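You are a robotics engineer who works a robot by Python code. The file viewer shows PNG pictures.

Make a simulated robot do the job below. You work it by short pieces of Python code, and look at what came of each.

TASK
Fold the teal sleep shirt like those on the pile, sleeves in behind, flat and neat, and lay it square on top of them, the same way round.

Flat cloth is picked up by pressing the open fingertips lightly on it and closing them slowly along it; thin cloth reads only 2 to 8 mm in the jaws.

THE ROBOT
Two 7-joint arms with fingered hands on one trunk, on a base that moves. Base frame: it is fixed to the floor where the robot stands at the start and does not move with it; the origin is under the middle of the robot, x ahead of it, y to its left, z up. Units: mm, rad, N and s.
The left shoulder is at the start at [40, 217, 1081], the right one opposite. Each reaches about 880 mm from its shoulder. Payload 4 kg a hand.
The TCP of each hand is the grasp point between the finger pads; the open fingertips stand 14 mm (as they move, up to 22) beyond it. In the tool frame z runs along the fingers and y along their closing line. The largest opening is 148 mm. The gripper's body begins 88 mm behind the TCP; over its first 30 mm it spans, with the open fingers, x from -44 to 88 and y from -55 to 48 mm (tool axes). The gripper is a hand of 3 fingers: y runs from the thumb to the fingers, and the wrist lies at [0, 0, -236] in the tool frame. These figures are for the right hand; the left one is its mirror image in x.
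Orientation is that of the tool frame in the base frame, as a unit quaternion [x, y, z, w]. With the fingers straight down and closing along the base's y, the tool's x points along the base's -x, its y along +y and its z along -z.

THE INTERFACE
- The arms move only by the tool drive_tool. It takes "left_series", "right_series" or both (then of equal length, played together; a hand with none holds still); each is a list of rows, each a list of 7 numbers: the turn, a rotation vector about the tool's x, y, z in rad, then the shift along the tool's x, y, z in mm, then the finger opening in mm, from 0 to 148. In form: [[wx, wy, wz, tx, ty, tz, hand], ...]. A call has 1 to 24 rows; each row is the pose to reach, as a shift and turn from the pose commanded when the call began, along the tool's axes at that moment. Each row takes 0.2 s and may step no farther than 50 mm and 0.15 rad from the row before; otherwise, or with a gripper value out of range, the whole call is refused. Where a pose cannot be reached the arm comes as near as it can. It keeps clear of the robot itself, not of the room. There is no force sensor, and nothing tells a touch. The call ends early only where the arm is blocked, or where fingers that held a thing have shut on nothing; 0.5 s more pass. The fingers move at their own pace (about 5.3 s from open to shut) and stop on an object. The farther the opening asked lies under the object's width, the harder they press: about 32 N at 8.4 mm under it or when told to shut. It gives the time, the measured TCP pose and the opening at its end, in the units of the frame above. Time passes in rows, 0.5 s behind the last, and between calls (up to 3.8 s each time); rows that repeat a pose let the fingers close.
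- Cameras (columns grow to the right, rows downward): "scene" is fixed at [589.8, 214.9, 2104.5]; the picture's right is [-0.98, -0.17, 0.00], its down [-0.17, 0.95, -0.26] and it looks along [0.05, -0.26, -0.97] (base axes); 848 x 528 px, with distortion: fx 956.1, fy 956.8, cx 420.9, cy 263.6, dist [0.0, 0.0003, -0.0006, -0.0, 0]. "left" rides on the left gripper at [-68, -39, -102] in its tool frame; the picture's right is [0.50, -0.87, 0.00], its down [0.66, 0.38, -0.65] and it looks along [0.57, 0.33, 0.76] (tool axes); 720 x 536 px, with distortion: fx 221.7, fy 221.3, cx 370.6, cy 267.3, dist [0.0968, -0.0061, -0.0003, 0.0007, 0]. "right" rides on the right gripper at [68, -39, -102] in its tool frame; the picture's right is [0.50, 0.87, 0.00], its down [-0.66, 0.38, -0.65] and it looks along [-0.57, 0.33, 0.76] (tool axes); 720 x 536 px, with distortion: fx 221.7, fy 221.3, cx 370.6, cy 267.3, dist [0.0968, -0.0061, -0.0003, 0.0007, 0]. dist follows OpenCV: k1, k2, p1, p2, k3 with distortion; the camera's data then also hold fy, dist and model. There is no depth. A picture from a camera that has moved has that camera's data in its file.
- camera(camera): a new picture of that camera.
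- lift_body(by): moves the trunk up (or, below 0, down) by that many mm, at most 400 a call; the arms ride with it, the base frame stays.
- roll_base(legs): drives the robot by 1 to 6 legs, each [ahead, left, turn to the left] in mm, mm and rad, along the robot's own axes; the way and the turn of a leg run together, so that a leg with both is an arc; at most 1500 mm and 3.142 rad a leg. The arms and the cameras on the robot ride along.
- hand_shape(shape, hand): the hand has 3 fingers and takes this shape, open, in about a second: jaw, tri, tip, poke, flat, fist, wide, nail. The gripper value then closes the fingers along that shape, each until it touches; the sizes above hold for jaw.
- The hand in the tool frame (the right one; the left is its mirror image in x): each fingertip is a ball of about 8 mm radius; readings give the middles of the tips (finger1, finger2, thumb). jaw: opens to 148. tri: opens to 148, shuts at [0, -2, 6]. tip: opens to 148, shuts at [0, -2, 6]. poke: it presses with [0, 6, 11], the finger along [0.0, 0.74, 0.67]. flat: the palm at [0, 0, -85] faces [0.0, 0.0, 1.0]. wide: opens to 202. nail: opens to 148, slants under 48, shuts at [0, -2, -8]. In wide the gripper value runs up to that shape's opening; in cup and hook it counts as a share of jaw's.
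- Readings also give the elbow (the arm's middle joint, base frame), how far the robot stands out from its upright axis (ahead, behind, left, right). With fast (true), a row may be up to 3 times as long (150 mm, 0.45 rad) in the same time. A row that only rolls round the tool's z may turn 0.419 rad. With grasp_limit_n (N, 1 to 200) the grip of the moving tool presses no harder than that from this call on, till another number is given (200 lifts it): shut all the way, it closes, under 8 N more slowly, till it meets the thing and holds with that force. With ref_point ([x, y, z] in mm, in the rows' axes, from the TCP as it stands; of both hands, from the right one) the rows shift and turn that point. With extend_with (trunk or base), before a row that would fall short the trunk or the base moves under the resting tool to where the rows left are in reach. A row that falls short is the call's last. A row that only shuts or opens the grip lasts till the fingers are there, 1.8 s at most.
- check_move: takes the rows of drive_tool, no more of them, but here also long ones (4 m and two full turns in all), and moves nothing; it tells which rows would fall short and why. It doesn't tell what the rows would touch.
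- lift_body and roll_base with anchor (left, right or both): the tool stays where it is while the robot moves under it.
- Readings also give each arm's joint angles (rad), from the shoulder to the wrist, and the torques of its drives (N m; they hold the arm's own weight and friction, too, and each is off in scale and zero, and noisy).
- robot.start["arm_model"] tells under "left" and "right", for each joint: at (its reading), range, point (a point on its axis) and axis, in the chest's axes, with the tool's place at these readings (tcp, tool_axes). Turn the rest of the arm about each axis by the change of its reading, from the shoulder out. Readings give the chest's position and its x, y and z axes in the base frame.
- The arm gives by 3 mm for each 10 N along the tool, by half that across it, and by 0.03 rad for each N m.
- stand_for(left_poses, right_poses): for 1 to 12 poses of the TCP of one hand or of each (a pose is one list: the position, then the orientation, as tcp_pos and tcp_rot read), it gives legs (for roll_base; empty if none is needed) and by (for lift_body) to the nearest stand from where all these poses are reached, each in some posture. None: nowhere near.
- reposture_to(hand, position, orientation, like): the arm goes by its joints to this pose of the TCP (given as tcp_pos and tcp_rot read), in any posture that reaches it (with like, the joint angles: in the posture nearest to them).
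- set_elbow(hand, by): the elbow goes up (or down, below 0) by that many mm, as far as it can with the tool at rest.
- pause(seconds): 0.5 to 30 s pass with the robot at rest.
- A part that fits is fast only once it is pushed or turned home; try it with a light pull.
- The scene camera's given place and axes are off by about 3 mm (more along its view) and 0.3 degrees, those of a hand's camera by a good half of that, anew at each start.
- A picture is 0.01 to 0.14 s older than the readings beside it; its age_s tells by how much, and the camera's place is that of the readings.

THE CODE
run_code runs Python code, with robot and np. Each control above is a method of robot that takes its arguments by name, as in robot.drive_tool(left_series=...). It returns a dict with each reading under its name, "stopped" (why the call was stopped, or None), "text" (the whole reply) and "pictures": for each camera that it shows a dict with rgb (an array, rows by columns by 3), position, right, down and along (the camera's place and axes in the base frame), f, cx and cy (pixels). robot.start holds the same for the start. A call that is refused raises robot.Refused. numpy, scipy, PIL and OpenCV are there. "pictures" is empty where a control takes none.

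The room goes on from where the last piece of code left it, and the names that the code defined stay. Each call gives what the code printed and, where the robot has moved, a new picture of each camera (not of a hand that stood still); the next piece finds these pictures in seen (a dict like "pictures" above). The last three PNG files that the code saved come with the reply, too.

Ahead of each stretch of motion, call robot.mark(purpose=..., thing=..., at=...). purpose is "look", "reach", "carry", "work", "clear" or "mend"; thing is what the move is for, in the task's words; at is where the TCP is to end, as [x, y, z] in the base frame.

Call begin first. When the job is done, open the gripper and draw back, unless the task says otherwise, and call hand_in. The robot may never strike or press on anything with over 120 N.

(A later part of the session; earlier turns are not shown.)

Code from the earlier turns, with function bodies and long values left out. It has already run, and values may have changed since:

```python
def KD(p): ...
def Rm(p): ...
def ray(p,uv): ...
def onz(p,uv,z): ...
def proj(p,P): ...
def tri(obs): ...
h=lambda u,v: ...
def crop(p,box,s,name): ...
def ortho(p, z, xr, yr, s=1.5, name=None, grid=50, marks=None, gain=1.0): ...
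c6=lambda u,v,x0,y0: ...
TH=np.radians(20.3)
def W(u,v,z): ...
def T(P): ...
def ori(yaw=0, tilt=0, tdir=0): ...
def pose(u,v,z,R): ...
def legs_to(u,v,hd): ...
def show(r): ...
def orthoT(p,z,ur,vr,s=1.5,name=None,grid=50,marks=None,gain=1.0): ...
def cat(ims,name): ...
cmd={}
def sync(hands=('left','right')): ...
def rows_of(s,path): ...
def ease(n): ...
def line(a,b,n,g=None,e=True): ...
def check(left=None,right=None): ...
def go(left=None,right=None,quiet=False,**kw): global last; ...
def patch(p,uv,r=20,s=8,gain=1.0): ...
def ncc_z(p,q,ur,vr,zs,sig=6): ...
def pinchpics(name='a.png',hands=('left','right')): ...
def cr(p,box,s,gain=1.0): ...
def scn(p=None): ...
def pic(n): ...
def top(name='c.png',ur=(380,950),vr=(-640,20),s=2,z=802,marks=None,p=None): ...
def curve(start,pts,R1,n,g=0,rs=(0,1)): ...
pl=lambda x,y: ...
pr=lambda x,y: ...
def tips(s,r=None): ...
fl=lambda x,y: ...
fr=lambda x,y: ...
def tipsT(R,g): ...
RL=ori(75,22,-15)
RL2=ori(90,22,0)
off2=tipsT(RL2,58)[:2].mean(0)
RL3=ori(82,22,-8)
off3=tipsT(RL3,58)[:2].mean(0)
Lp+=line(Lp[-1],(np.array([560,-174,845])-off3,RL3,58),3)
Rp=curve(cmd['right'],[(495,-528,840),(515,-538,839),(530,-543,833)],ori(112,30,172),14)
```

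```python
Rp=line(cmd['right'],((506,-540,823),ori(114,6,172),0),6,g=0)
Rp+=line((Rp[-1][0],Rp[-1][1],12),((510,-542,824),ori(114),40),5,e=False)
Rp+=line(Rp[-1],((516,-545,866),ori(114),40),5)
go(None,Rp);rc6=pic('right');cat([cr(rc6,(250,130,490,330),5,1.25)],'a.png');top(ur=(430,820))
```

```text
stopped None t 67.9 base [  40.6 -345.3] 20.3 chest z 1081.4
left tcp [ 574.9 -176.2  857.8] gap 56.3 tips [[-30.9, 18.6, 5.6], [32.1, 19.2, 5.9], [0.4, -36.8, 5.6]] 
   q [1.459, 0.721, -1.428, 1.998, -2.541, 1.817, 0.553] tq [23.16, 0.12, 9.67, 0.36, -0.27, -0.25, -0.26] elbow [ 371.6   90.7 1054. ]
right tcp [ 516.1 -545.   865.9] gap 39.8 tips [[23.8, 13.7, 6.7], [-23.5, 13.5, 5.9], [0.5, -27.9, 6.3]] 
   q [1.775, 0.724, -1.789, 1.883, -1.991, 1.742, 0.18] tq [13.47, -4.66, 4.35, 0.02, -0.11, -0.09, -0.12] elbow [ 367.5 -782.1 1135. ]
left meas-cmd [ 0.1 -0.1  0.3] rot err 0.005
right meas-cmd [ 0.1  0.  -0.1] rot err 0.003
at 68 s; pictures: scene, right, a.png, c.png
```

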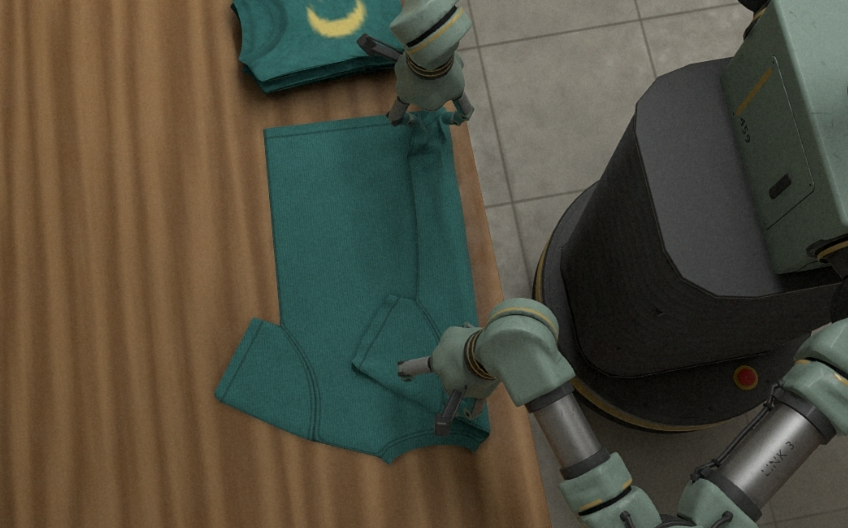

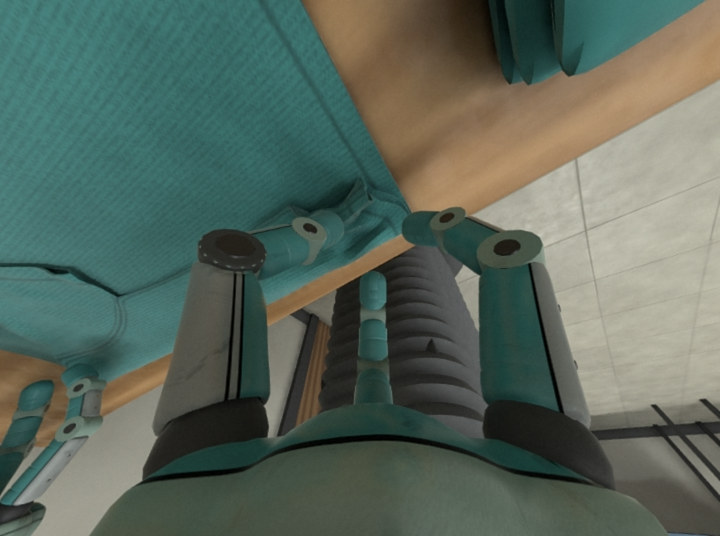

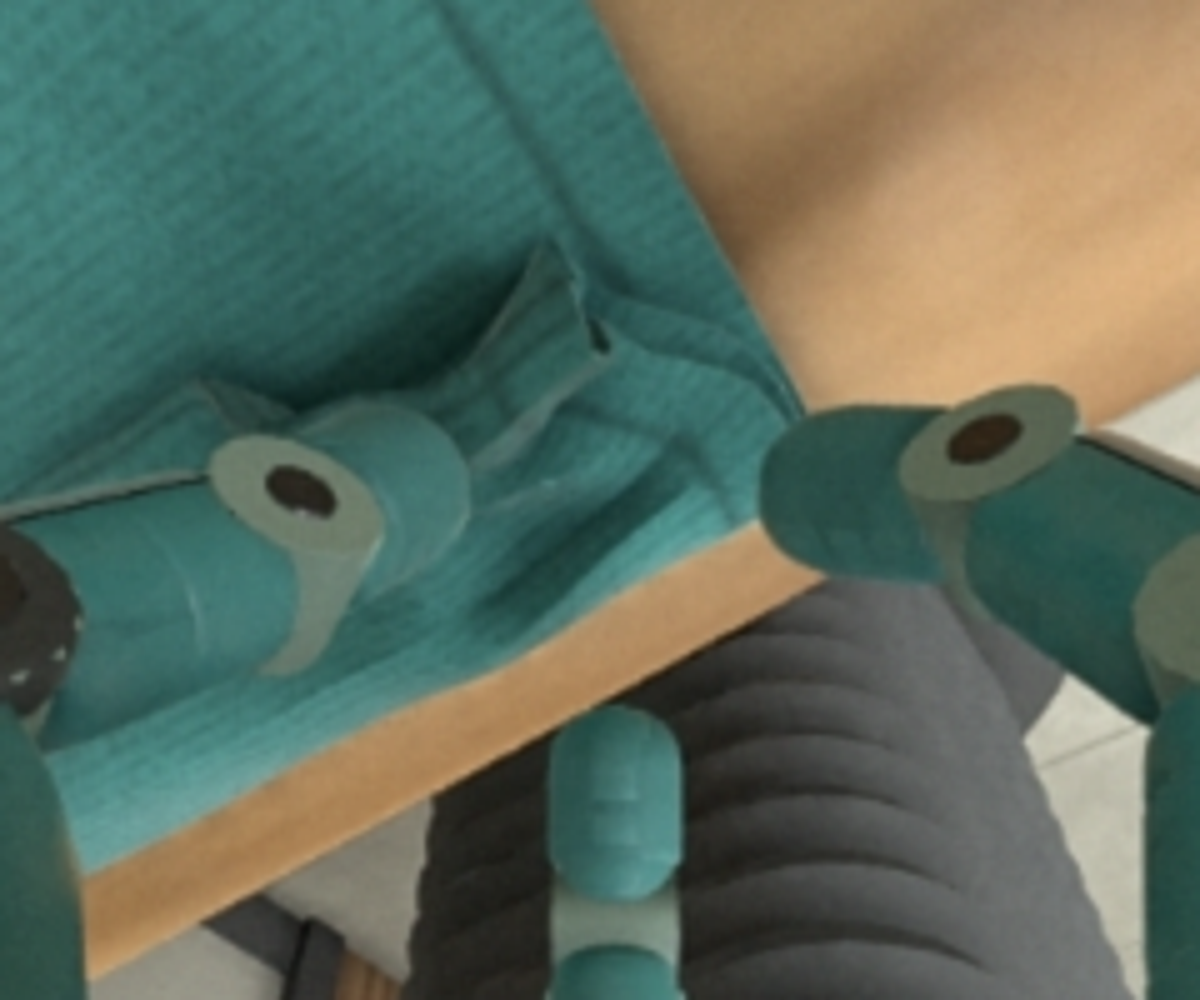

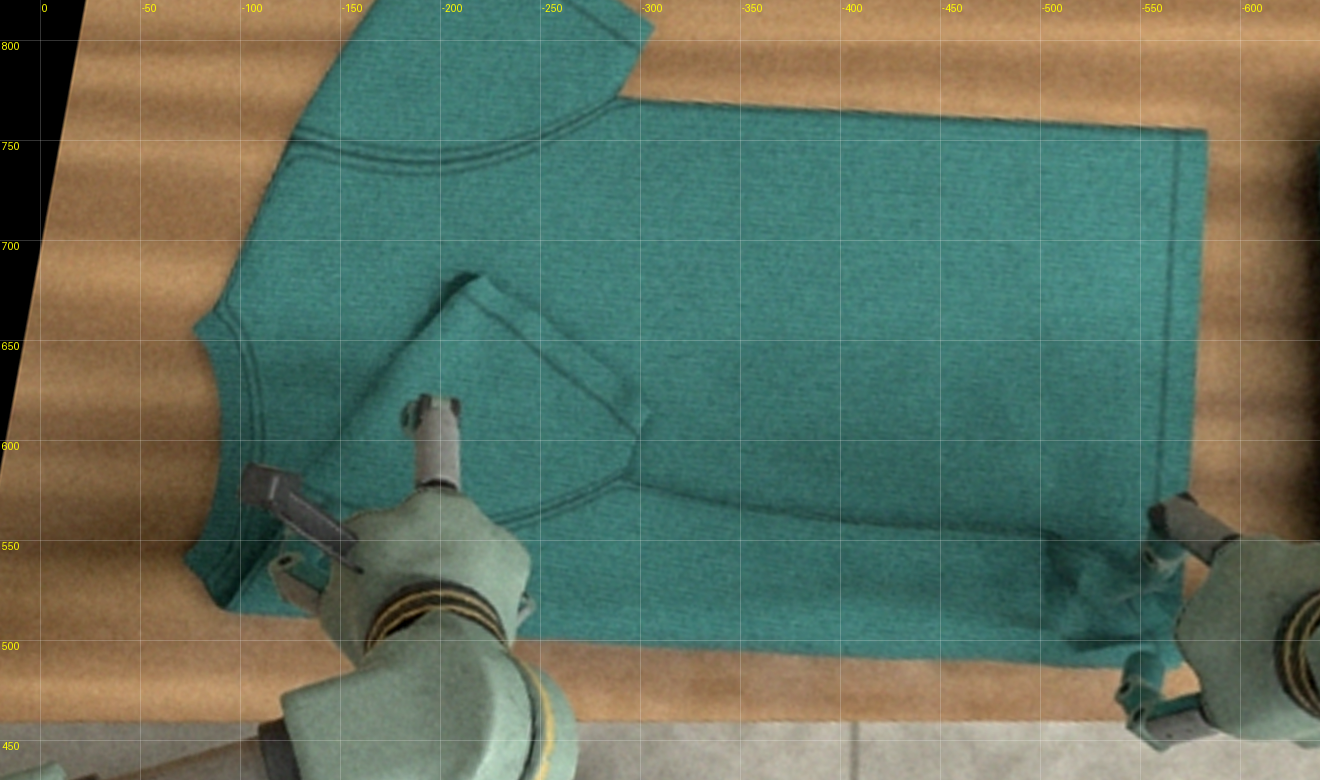

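```python
RR=ori(78,22,-12);offr=tipsT(RR,34)[:2].mean(0)
Rp=curve(cmd['right'],[tuple(np.array([500,-536,840])-offr),tuple(np.array([501,-535,816])-offr)],RR,7,g=34)
Rp+=line(Rp[-1],(np.array([572,-548,815])-offr,RR,34),7)
Rp+=curve(Rp[-1],[(596,-548,845),(606,-520,885)],ori(60),7,g=40)
Lp=line(cmd['left'],((672,-188,885),ori(115),58),21)
robot.mark(purpose='work',thing='smooth the near hem corner flat',at=list(map(float,W(584,-550,826))))
check(Lp,Rp);go(Lp,Rp,quiet=True)
robot.mark(purpose='reach',thing='far sleeve of the shirt',at=list(map(float,W(828,-218,814))))
last=robot.roll_base(legs=legs_to(196,-372,TH));sync();show(last);top(ur=(430,920))
```

```text
every row is in reach
left fingertips at the last pose, as now bent (base frame): [[660.0, 65.0, 880.0], [705.0, 20.0, 880.0], [721.0, 83.0, 880.0]]
right fingertips at the last pose, as now bent (base frame): [[731.0, -299.0, 879.0], [739.0, -252.0, 879.0], [777.0, -282.0, 879.0]]
stopped None t 75.2 base [ 196.2 -371.8] 20.4 chest z 1080.1
left tcp [ 831.1 -212.8  885.8] gap 56.3 tips [[-30.9, 18.6, 5.6], [32.1, 19.2, 5.9], [0.4, -36.8, 5.6]] 
   q [1.604, 0.337, -1.47, 1.028, -2.306, 2.065, 0.424] tq [30.64, -0.26, 8.03, 0.0, 0.1, -0.03, -0.29] elbow [ 591.9  -60.1 1096. ]
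right tcp [ 765.3 -543.8  885.3] gap 39.4 tips [[23.8, 13.7, 6.7], [-25.1, 14.1, 6.0], [0.5, -27.9, 6.3]] 
   q [1.716, 0.534, -1.676, 1.454, -2.049, 1.88, 0.834] tq [15.3, -3.19, 4.4, -0.11, -0.19, -0.19, -0.12] elbow [ 565.1 -746.4 1125. ]
at 75 s; pictures: scene, right, left, c.png
```

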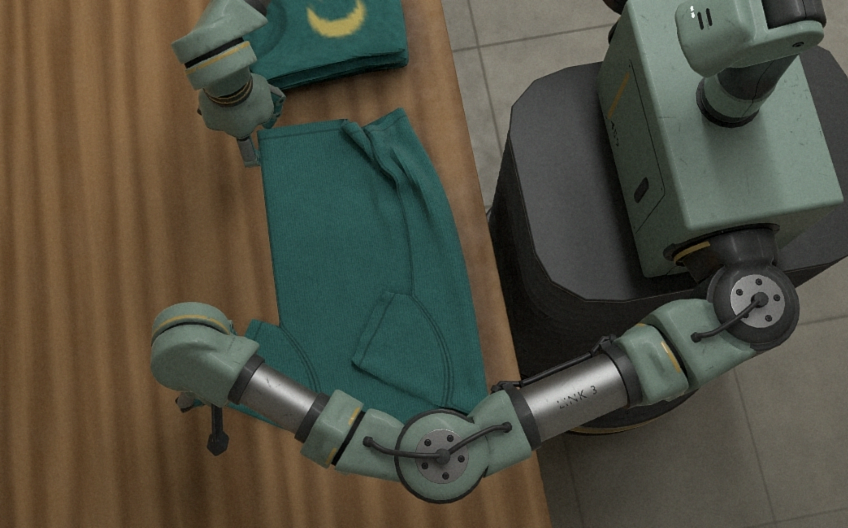

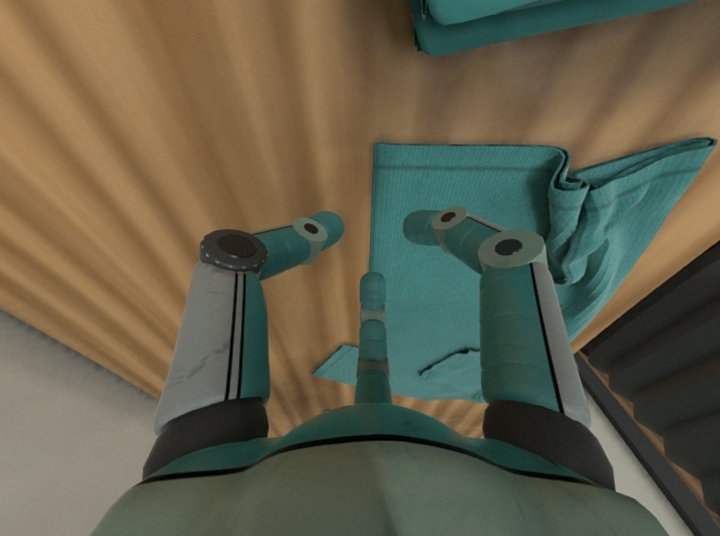

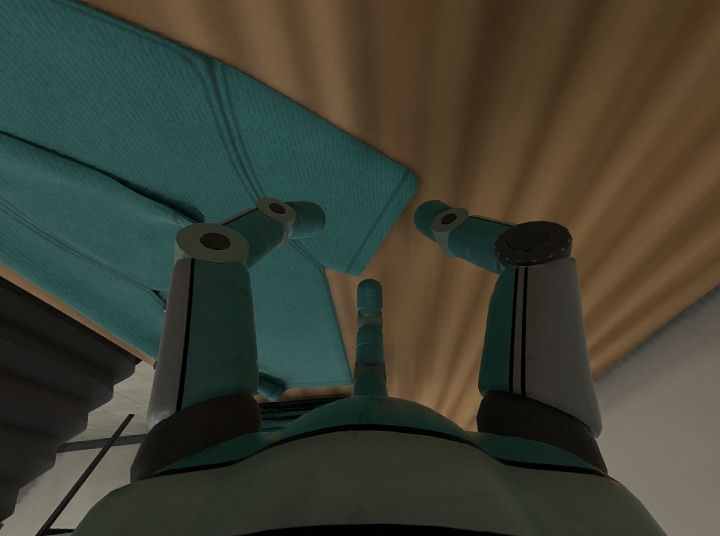

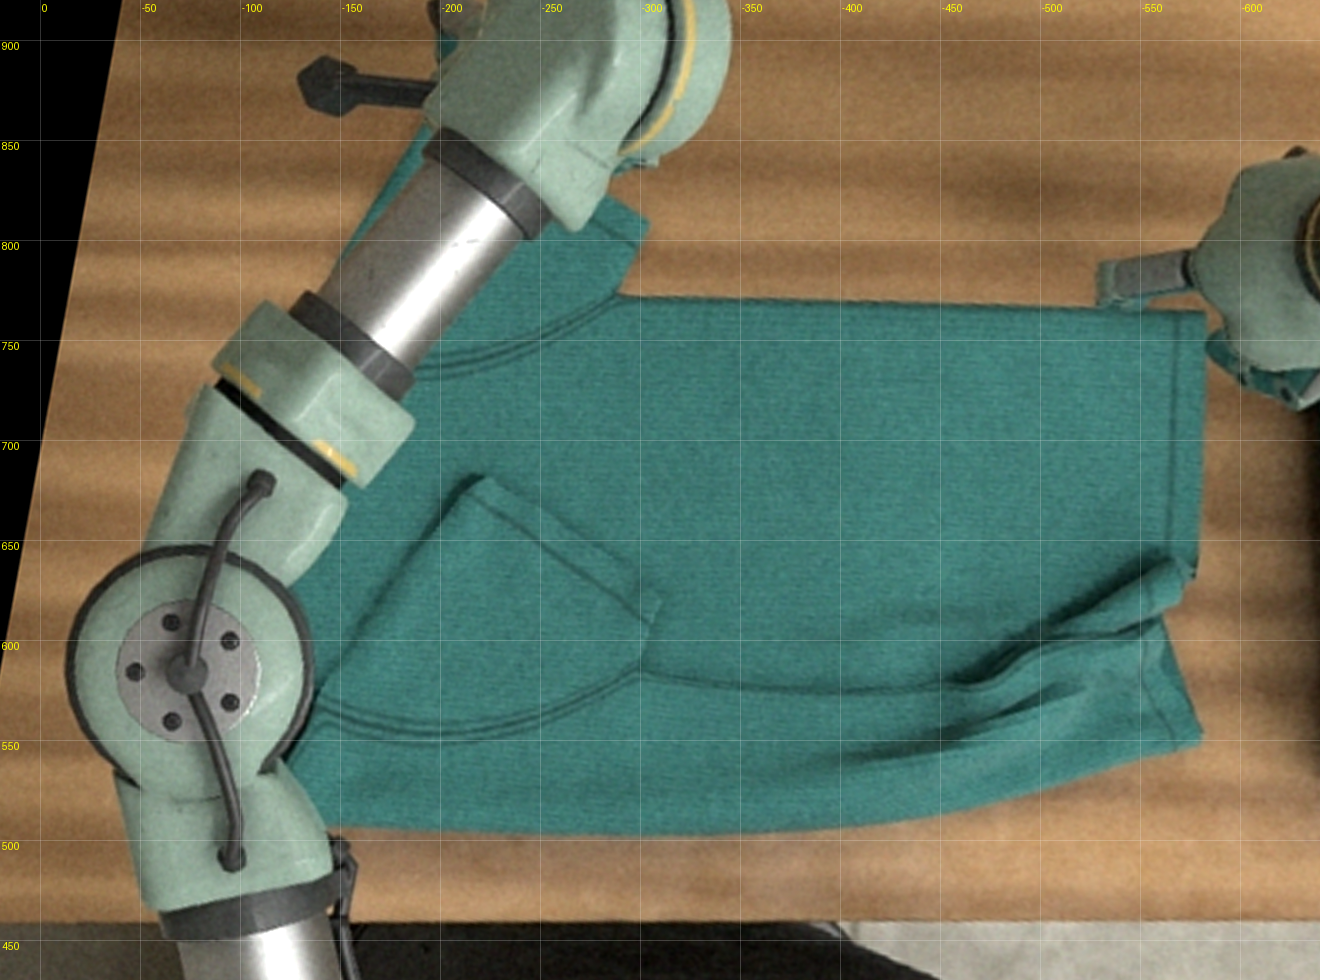

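```python
rc7=pic('right');sc7=scn(pic('scene'))
cat([cr(rc7,(520,110,720,320),5,1.25)],'a.png')
cat([orthoT(sc7,805,(480,790),(-620,-400),3.5,gain=1.7,grid=25),orthoT(rc7,805,(480,790),(-620,-400),3.5,gain=1.2,grid=25)],'b.png')
```

```text
at 75 s; pictures: a.png, b.png
```

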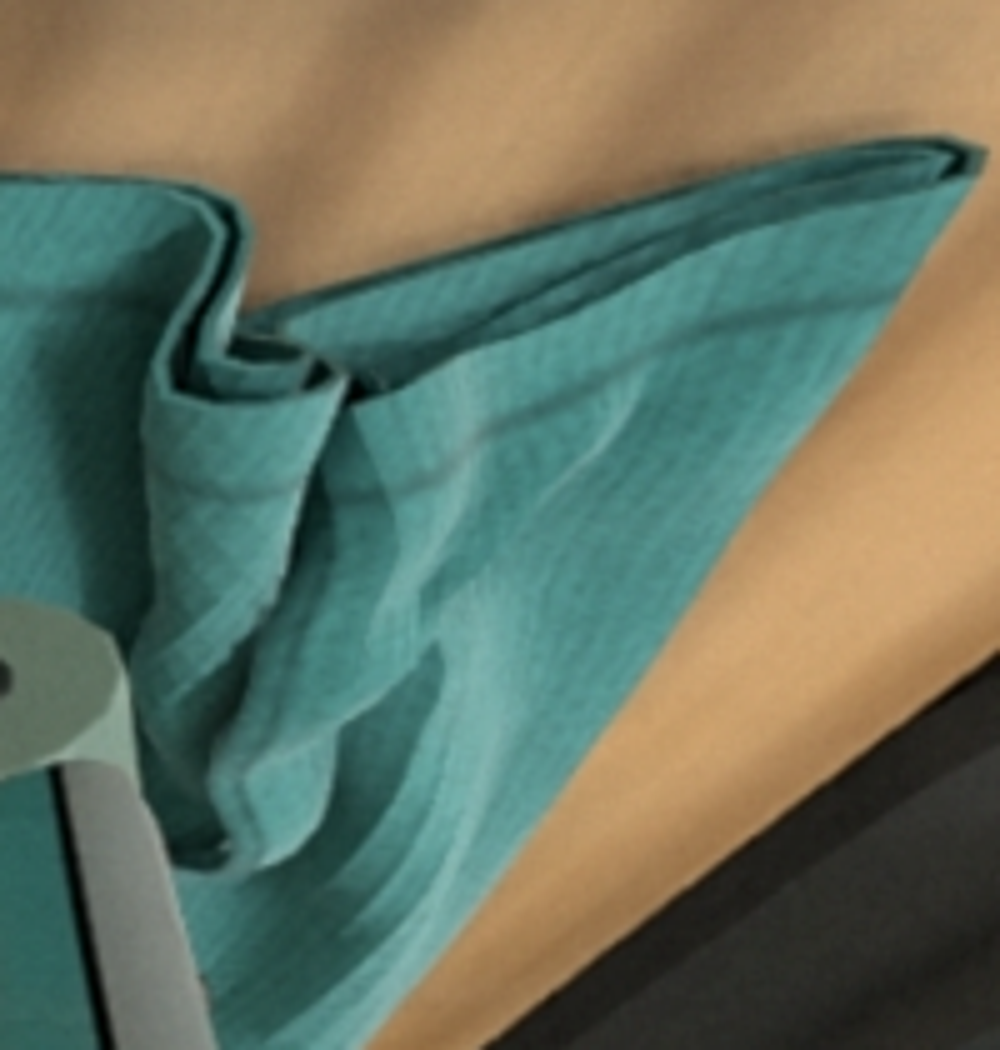

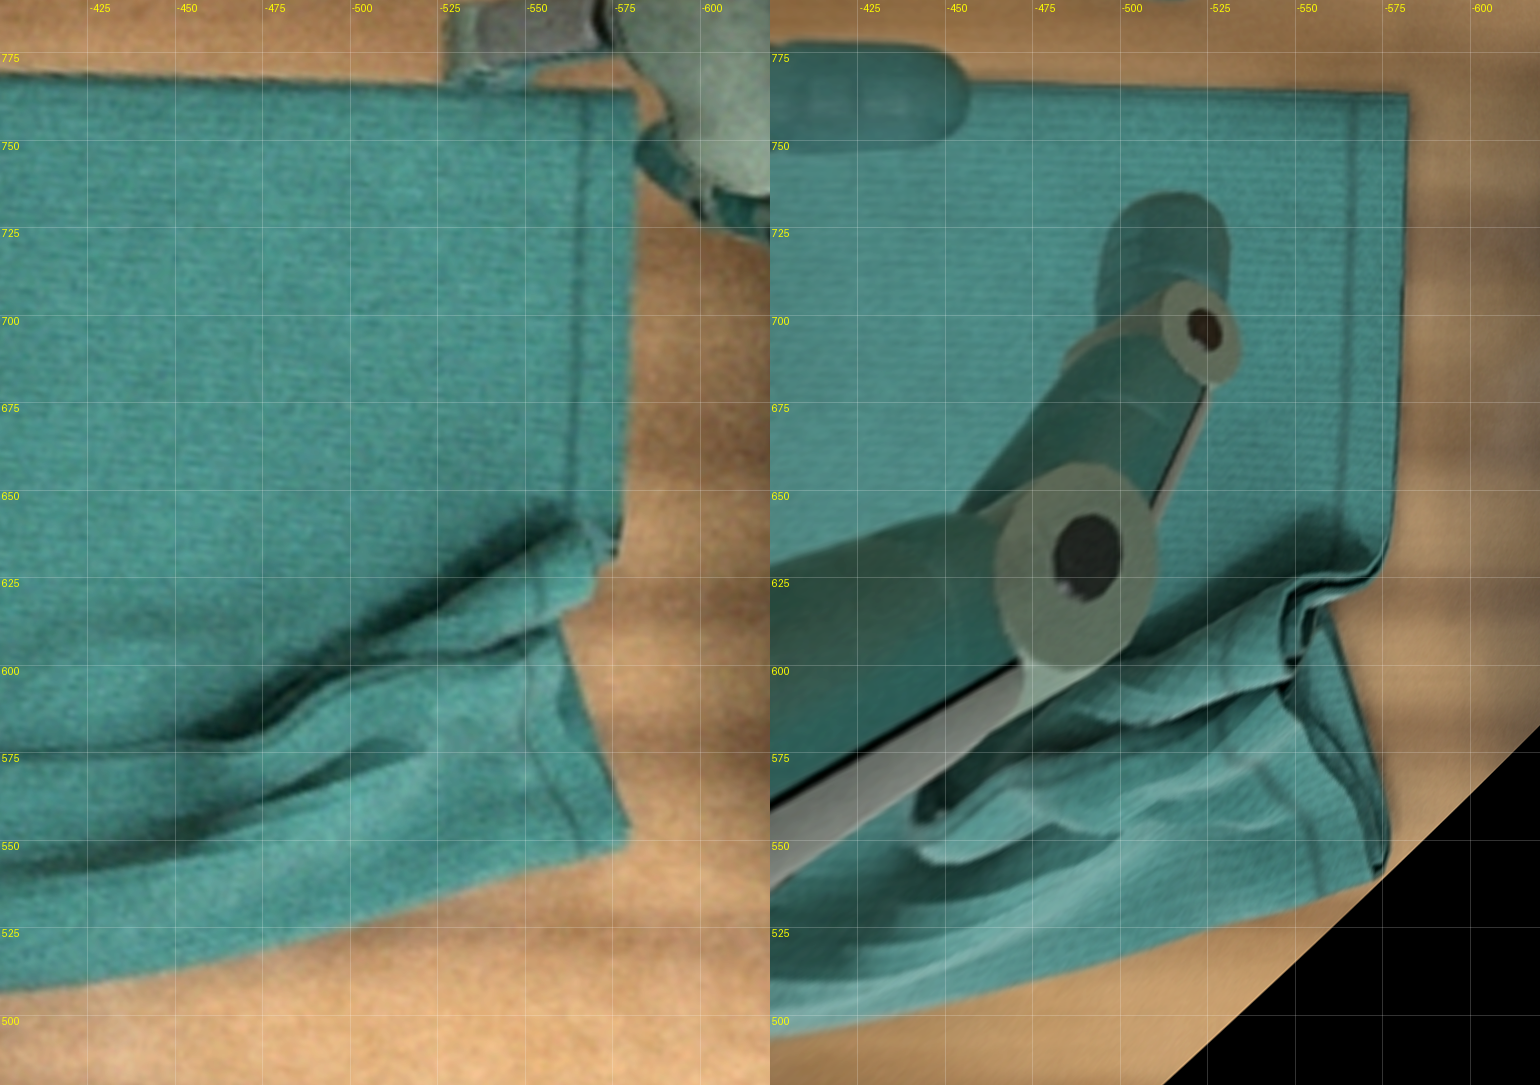

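```python
cmd['right']=(cmd['right'][0],cmd['right'][1],40);cmd['left']=(cmd['left'][0],cmd['left'][1],58)
Rp=curve(cmd['right'],[(660,-546,882),(592,-548,862),(571,-549,838),(570,-549,818.5)],ori(80),13,g=24,rs=(0,.7))
Rp+=line(Rp[-1],((518,-549,818.5),ori(64),24),7)
robot.mark(purpose='mend',thing='ridge in the hem: pull it flat',at=list(map(float,W(518,-549,818.5))))
check(None,Rp);go(None,Rp);top(ur=(430,920))
```

```text
every row is in reach
right fingertips at the last pose, as now bent (base frame): [[660.0, -358.0, 812.0], [665.0, -309.0, 812.0], [704.0, -338.0, 812.0]]
stopped None t 79.6 base [ 196.1 -371.7] 20.4 chest z 1080.1
left tcp [ 831.5 -212.9  885.6] gap 56.3 tips [[-30.9, 18.6, 5.6], [32.1, 19.2, 5.9], [0.4, -36.8, 5.6]] 
   q [1.604, 0.333, -1.471, 1.021, -2.306, 2.065, 0.421] tq [30.46, -0.66, 7.92, 0.25, 0.1, 0.02, -0.26] elbow [ 592.5  -61.4 1095. ]
right tcp [ 518.4 -548.7  819.3] gap 25.0 tips [[17.1, 10.2, 6.1], [-18.3, 9.3, 6.0], [0.7, -19.5, 5.9]] 
   q [1.52, 0.803, -1.613, 2.482, -2.262, 1.88, 1.531] tq [9.77, -2.99, 3.07, 1.65, 0.12, 0.01, -0.04] elbow [ 513.4 -828.6 1066. ]
left meas-cmd [ 0.4 -0.1 -0.2] rot err 0.0
right meas-cmd [0.4 0.3 0.8] rot err 0.006
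at 80 s; pictures: scene, right, c.png
```

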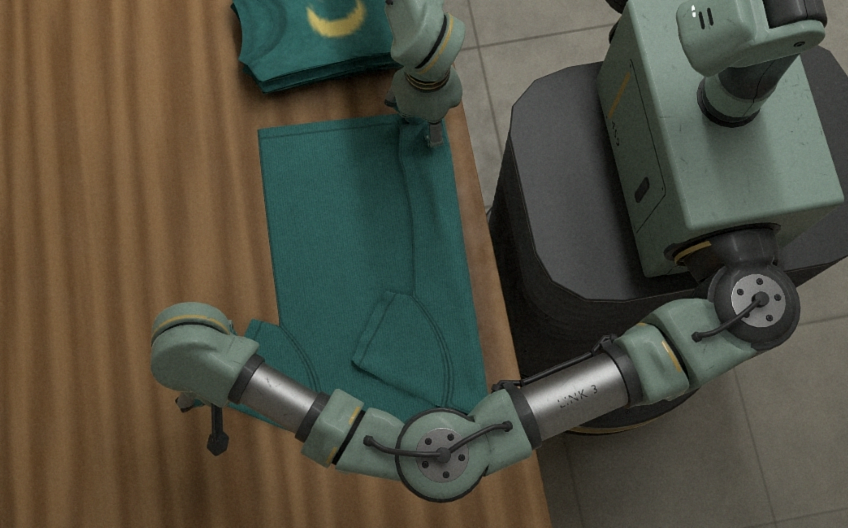

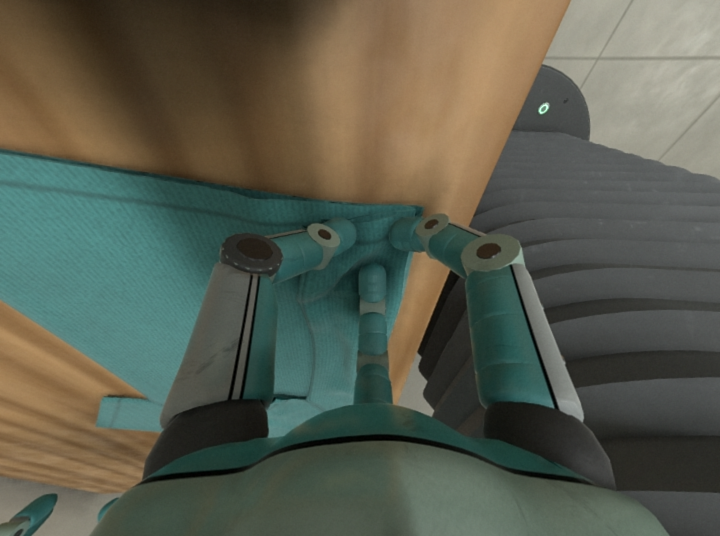

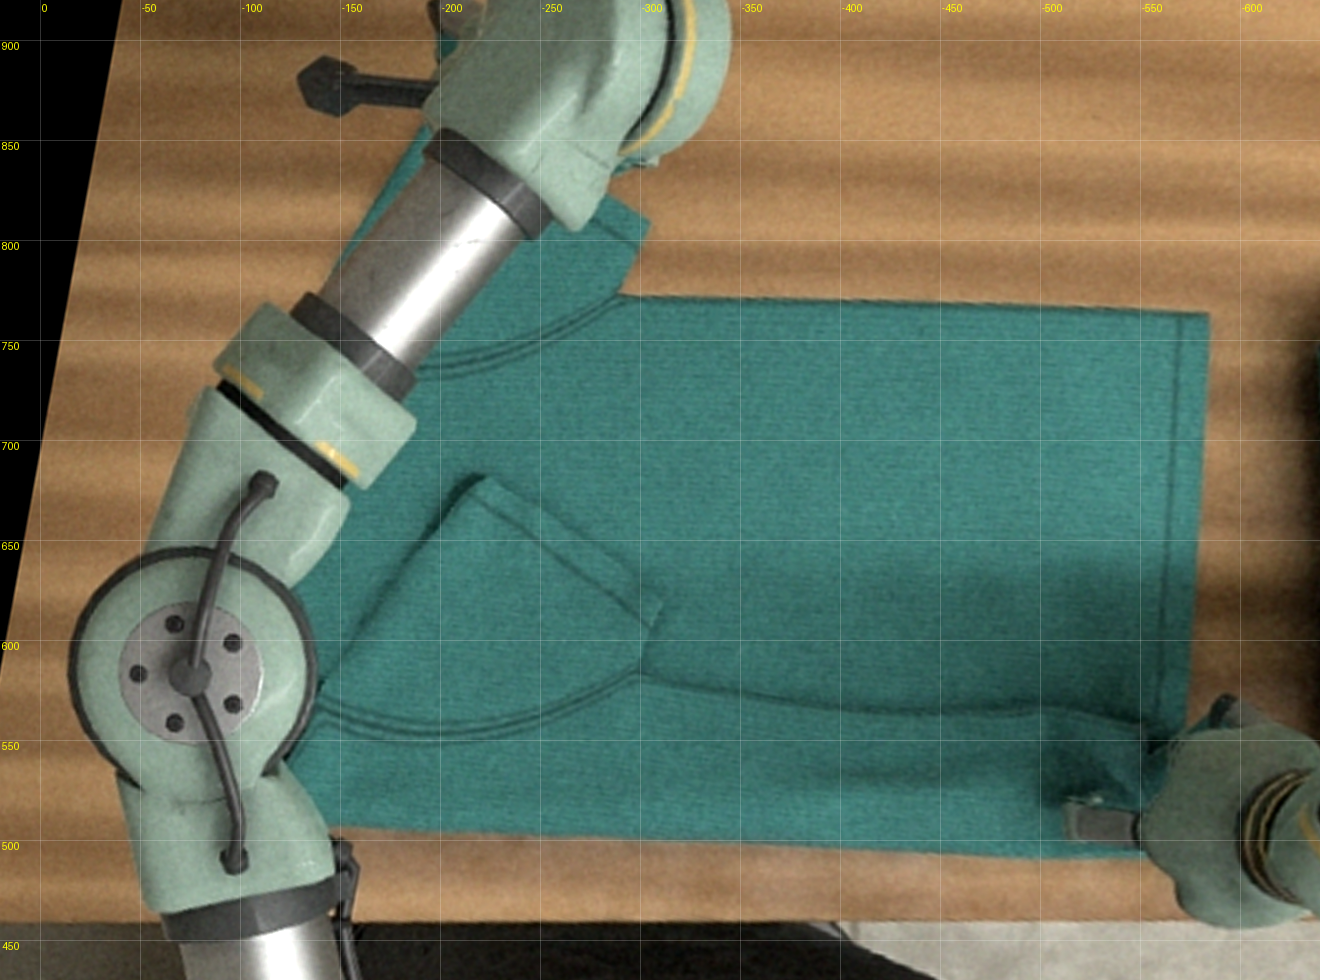

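```python
lc8=pic('left');sc8=scn(pic('scene'))
cat([orthoT(lc8,802,(680,920),(-340,-90),3,gain=1.8,grid=25),orthoT(sc8,802,(680,920),(-340,-90),3,gain=1.6,grid=25)],'b.png')
for n,q in [('top',(419,178)),('top2',(412,169)),('low',(359,275)),('pit',(325,268)),('shoulder',(213,57))]:print(n,T(onz(lc8,q,802)))
```

```text
top [ 872.2 -202.5  802. ]
top2 [ 866.4 -195.   802. ]
low [ 810.5 -303.8  802. ]
pit [ 774.6 -289.9  802. ]
shoulder [ 749.  -126.5  802. ]
at 80 s; pictures: b.png
```

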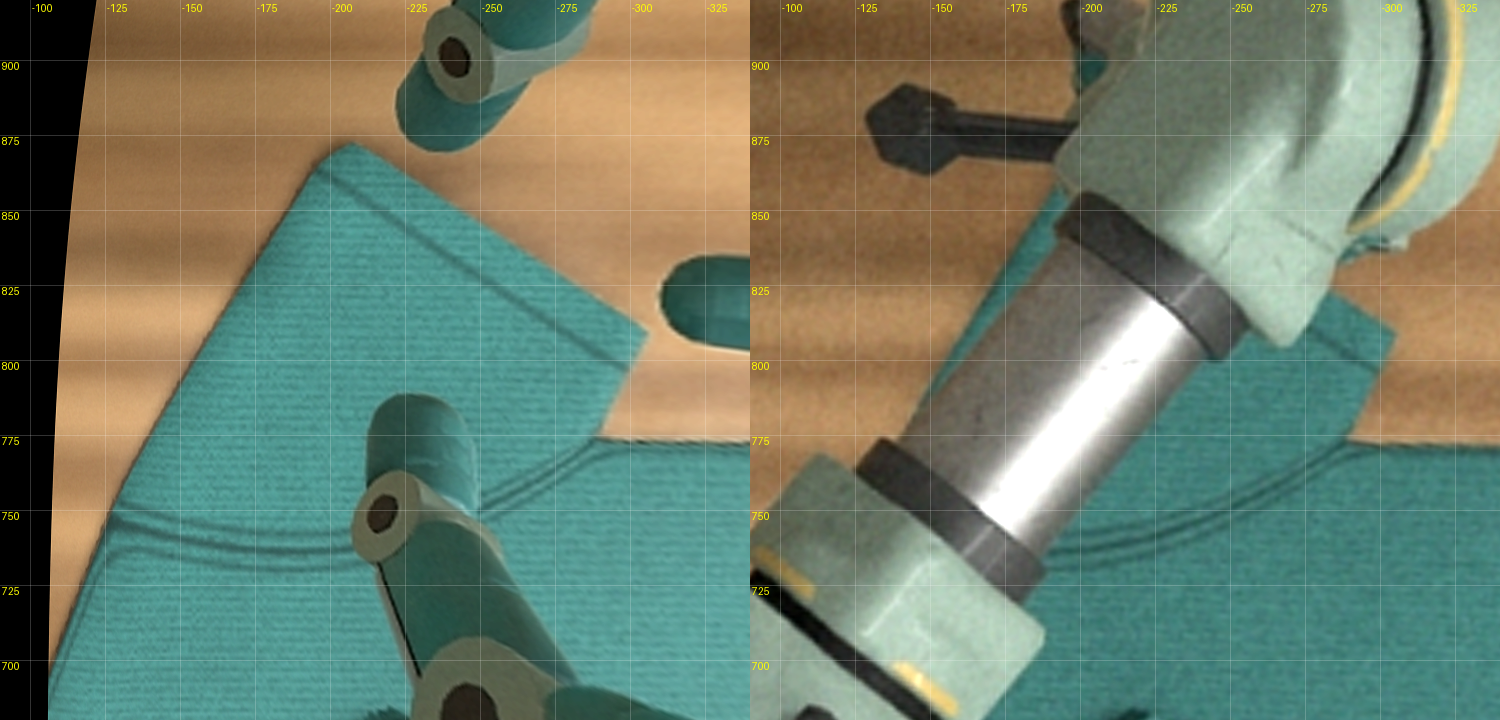

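```python
def closing(a,b,R,g0,n=13,g1=11,tail=4):
    out=[]
    for i in range(n):
        t=(i+1)/n;out.append((np.array(a,float)*(1-t)+np.array(b,float)*t,R,g0+(g1-g0)*t))
    return out+[(np.array(b,float),R,0)]*tail
robot.mark(purpose='reach',thing='far sleeve of the shirt',at=list(map(float,W(802,-223.5,812))))
Lp=curve(cmd['left'],[(823,-233,845),(821.5,-235.5,813.5)],ori(118.5),7,g=54)
Lp+=closing((821.5,-235.5,813.5),(802,-223.5,812),ori(118.5),54)
go(Lp,None,grasp_limit_n=6);pinchpics(hands=('left',));top(ur=(430,920))
```

```text
stopped None t 85.1 base [ 196.1 -371.7] 20.4 chest z 1080.1
left tcp [ 802.2 -224.   814. ] gap 18.4 tips [[-10.4, 5.7, 2.7], [10.2, 6.1, 2.9], [-0.2, -11.8, 4.7]] 
   q [1.457, 0.387, -1.442, 1.215, -2.354, 1.97, 0.665] tq [24.95, 0.31, 6.79, 1.02, 0.36, 0.36, -0.23] elbow [ 585.5  -42.8 1045. ]
right tcp [ 517.9 -548.9  819.1] gap 23.9 tips [[17.1, 10.2, 6.1], [-16.8, 9.7, 6.4], [0.7, -19.5, 5.9]] 
   q [1.518, 0.805, -1.613, 2.478, -2.258, 1.88, 1.527] tq [10.18, -2.17, 2.57, 1.51, 0.03, -0.02, -0.08] elbow [ 513.4 -828.6 1065. ]
left meas-cmd [ 0.2 -0.5  2. ] rot err 0.007
right meas-cmd [-0.1  0.1  0.6] rot err 0.004
at 85 s; pictures: scene, left, a.png, c.png
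```

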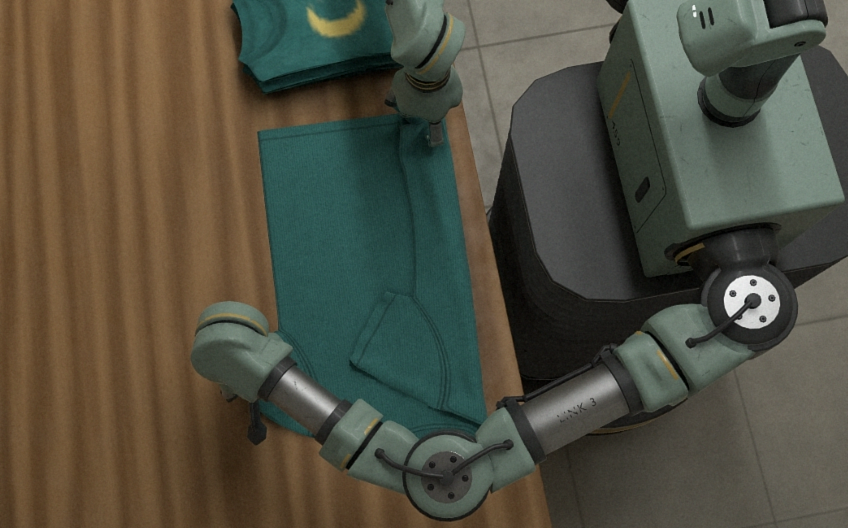

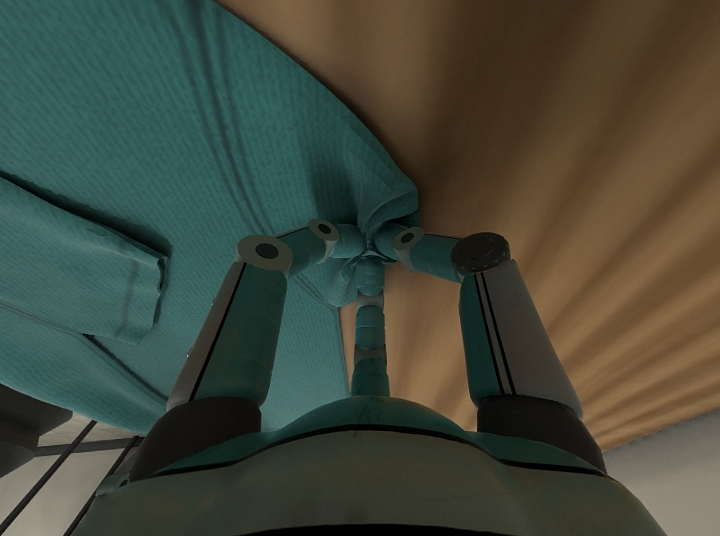

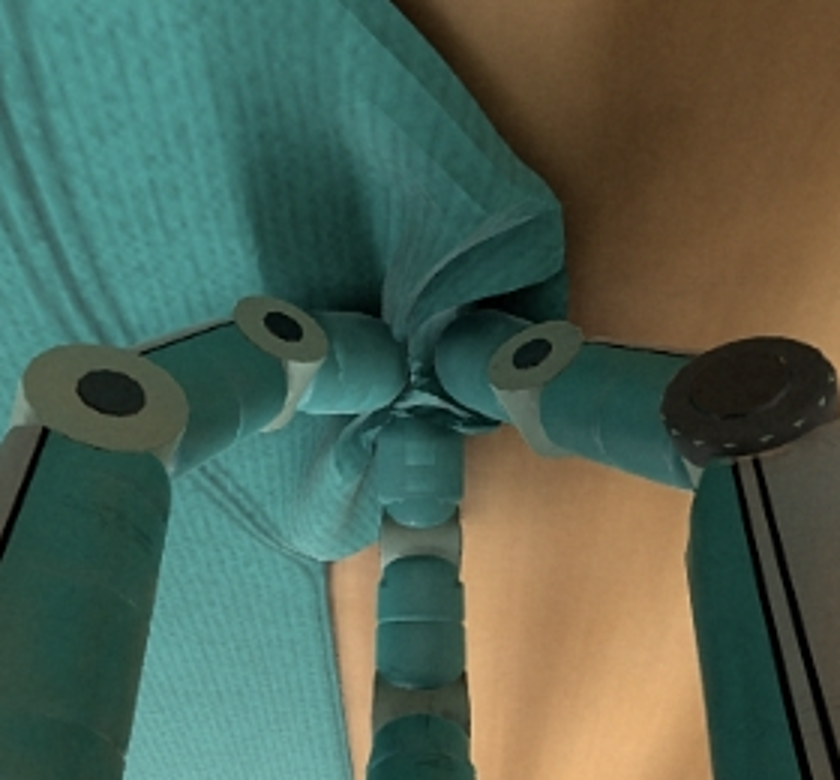

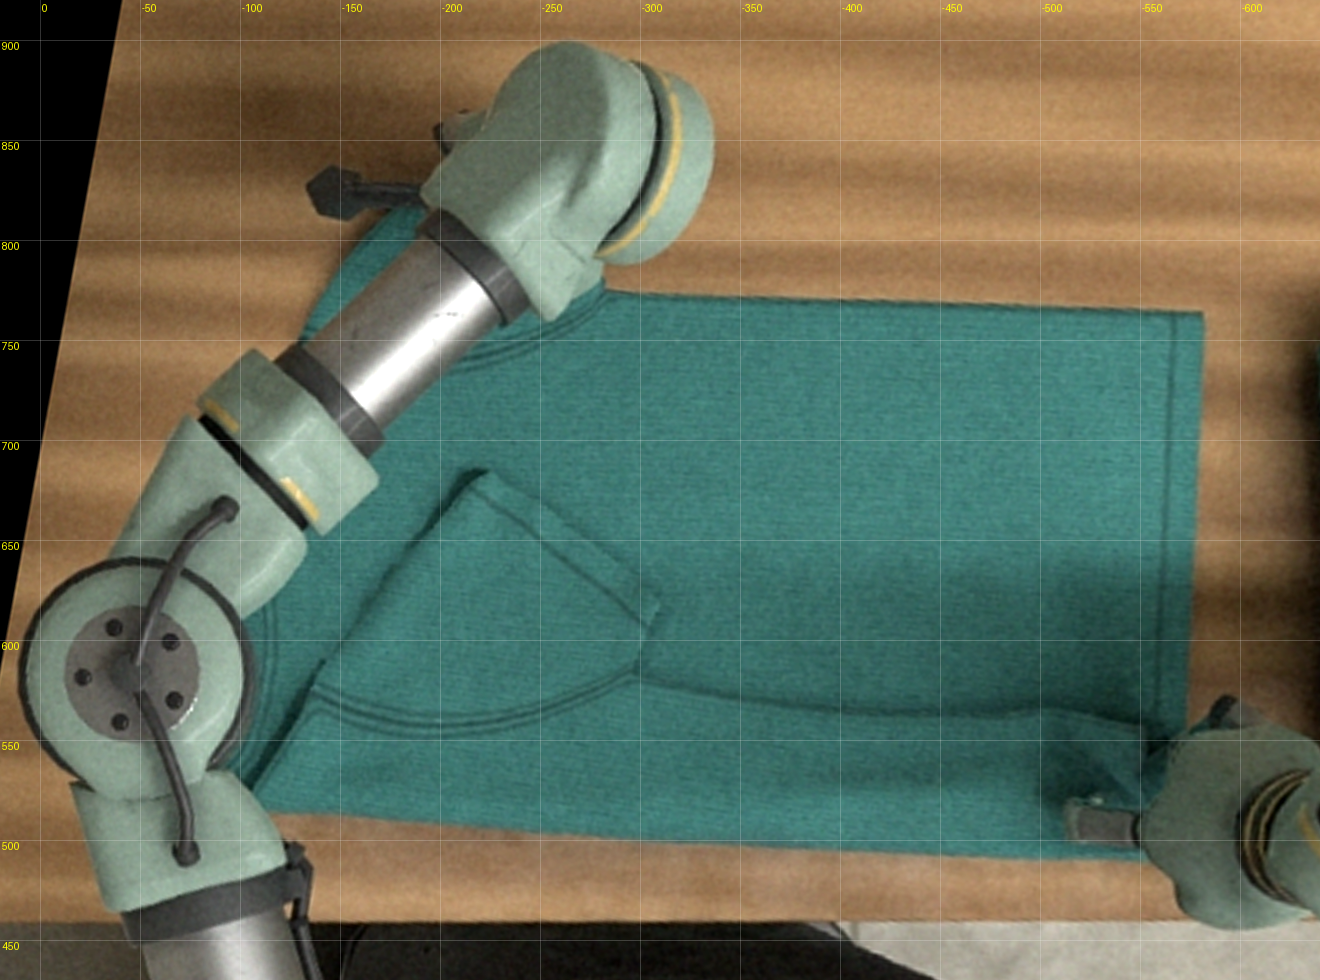

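```python
robot.mark(purpose='work',thing='fold the far sleeve and side onto the back',at=list(map(float,W(614,-220,842))))
Lp=[(np.array([802,-223.5,815.]),ori(118.5),0),(np.array([802,-223.5,818.]),ori(118.5),0)]
Lp+=curve(Lp[-1],[(792,-224,845),(755,-224,876),(705,-224,884),(672,-223,876)],ori(158),13)
go(Lp,None);pinchpics();top(ur=(430,920))
```

```text
stopped None t 88.6 base [ 196.1 -371.7] 20.4 chest z 1079.8
left tcp [ 671.7 -222.6  875.8] gap 17.3 tips [[-9.2, 5.2, 2.8], [8.4, 5.9, 4.6], [-0.2, -11.8, 4.7]] 
   q [1.431, 0.581, -1.26, 1.868, -2.468, 2.313, 1.597] tq [24.24, 0.46, 9.22, 0.74, 0.28, 0.09, -0.27] elbow [ 556.7   23.3 1045. ]
right tcp [ 517.9 -548.9  819. ] gap 25.9 tips [[17.1, 10.2, 6.1], [-16.8, 9.7, 6.4], [0.4, -19.7, 4.7]] 
   q [1.52, 0.805, -1.613, 2.478, -2.258, 1.88, 1.527] tq [9.9, -2.97, 2.86, 1.24, -0.05, -0.11, -0.08] elbow [ 513.4 -828.6 1065. ]
left meas-cmd [-0.3  0.4 -0.2] rot err 0.004
right meas-cmd [-0.1  0.1  0.5] rot err 0.004
at 89 s; pictures: scene, left, a.png, c.png
```

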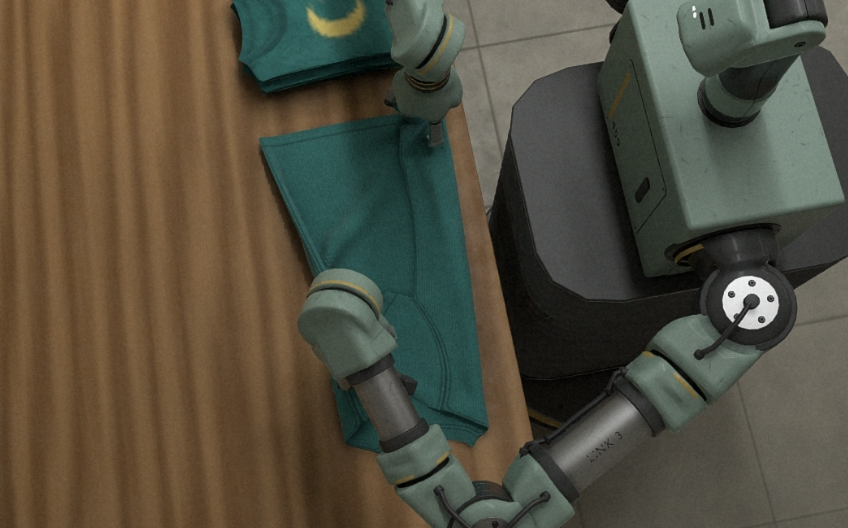

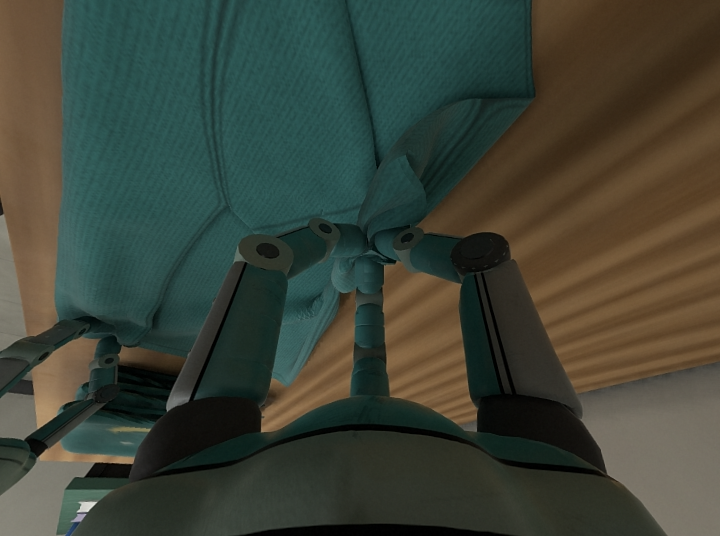

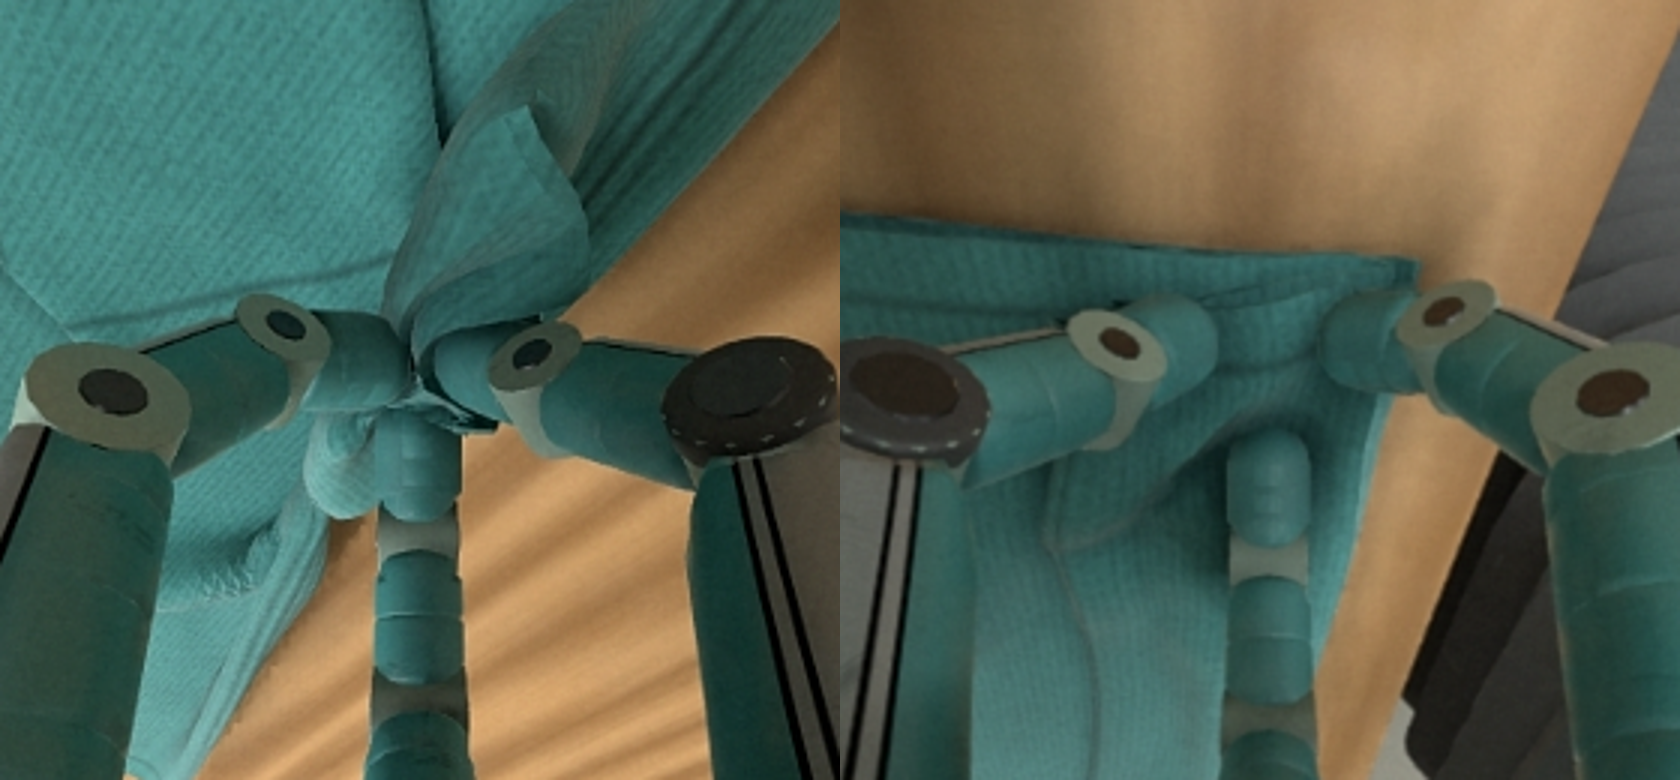

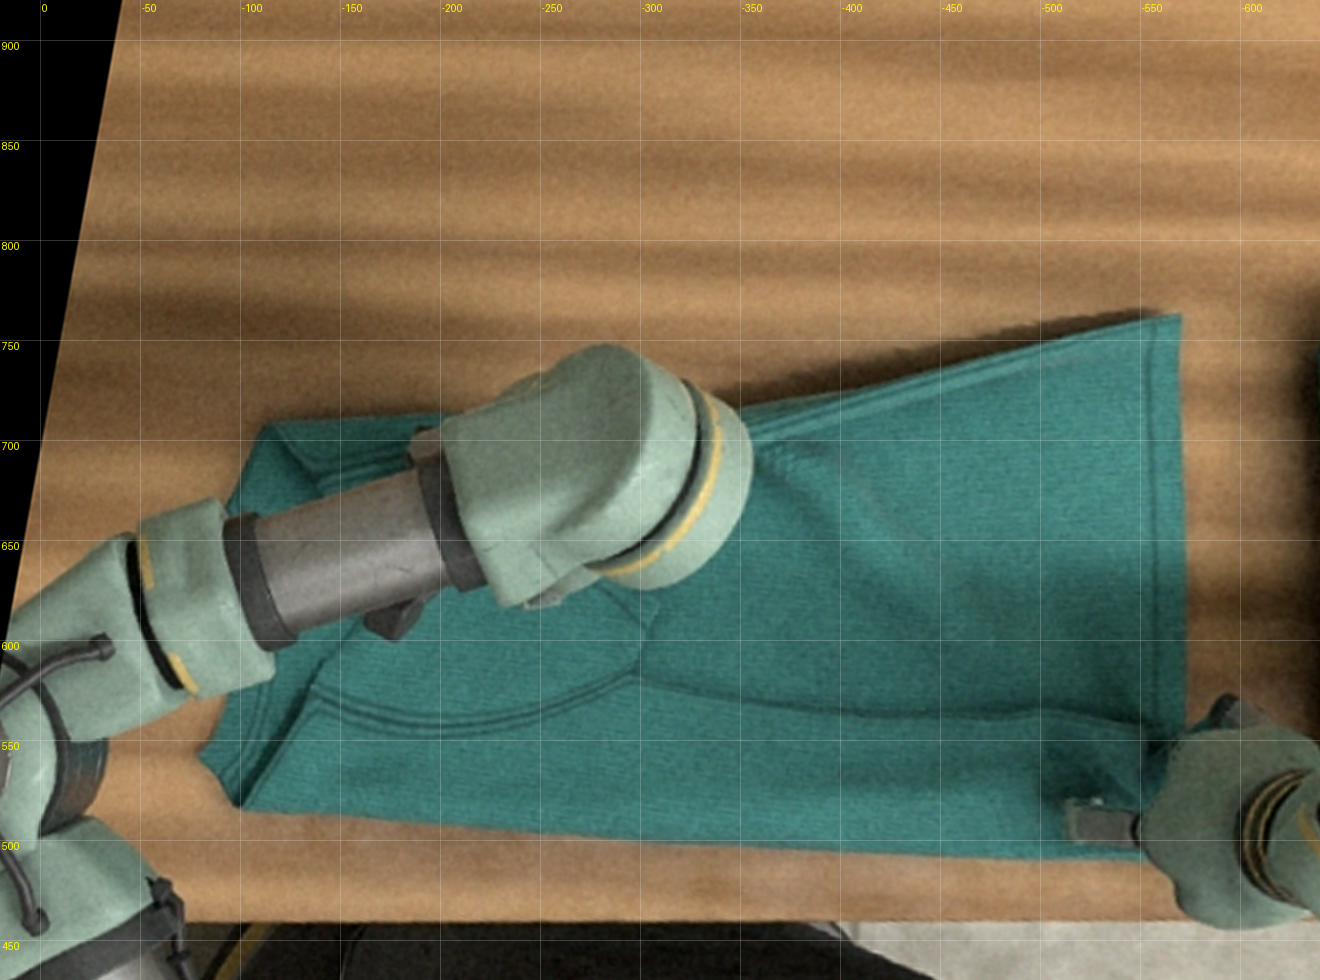

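```python
lc9=pic('left');sc9=scn(pic('scene'))
cat([cr(lc9,(250,270,370,400),7,2.0),cr(sc9,(245,120,345,290),5.3,1.7)],'a.png')
```

```text
at 89 s; pictures: a.png
```

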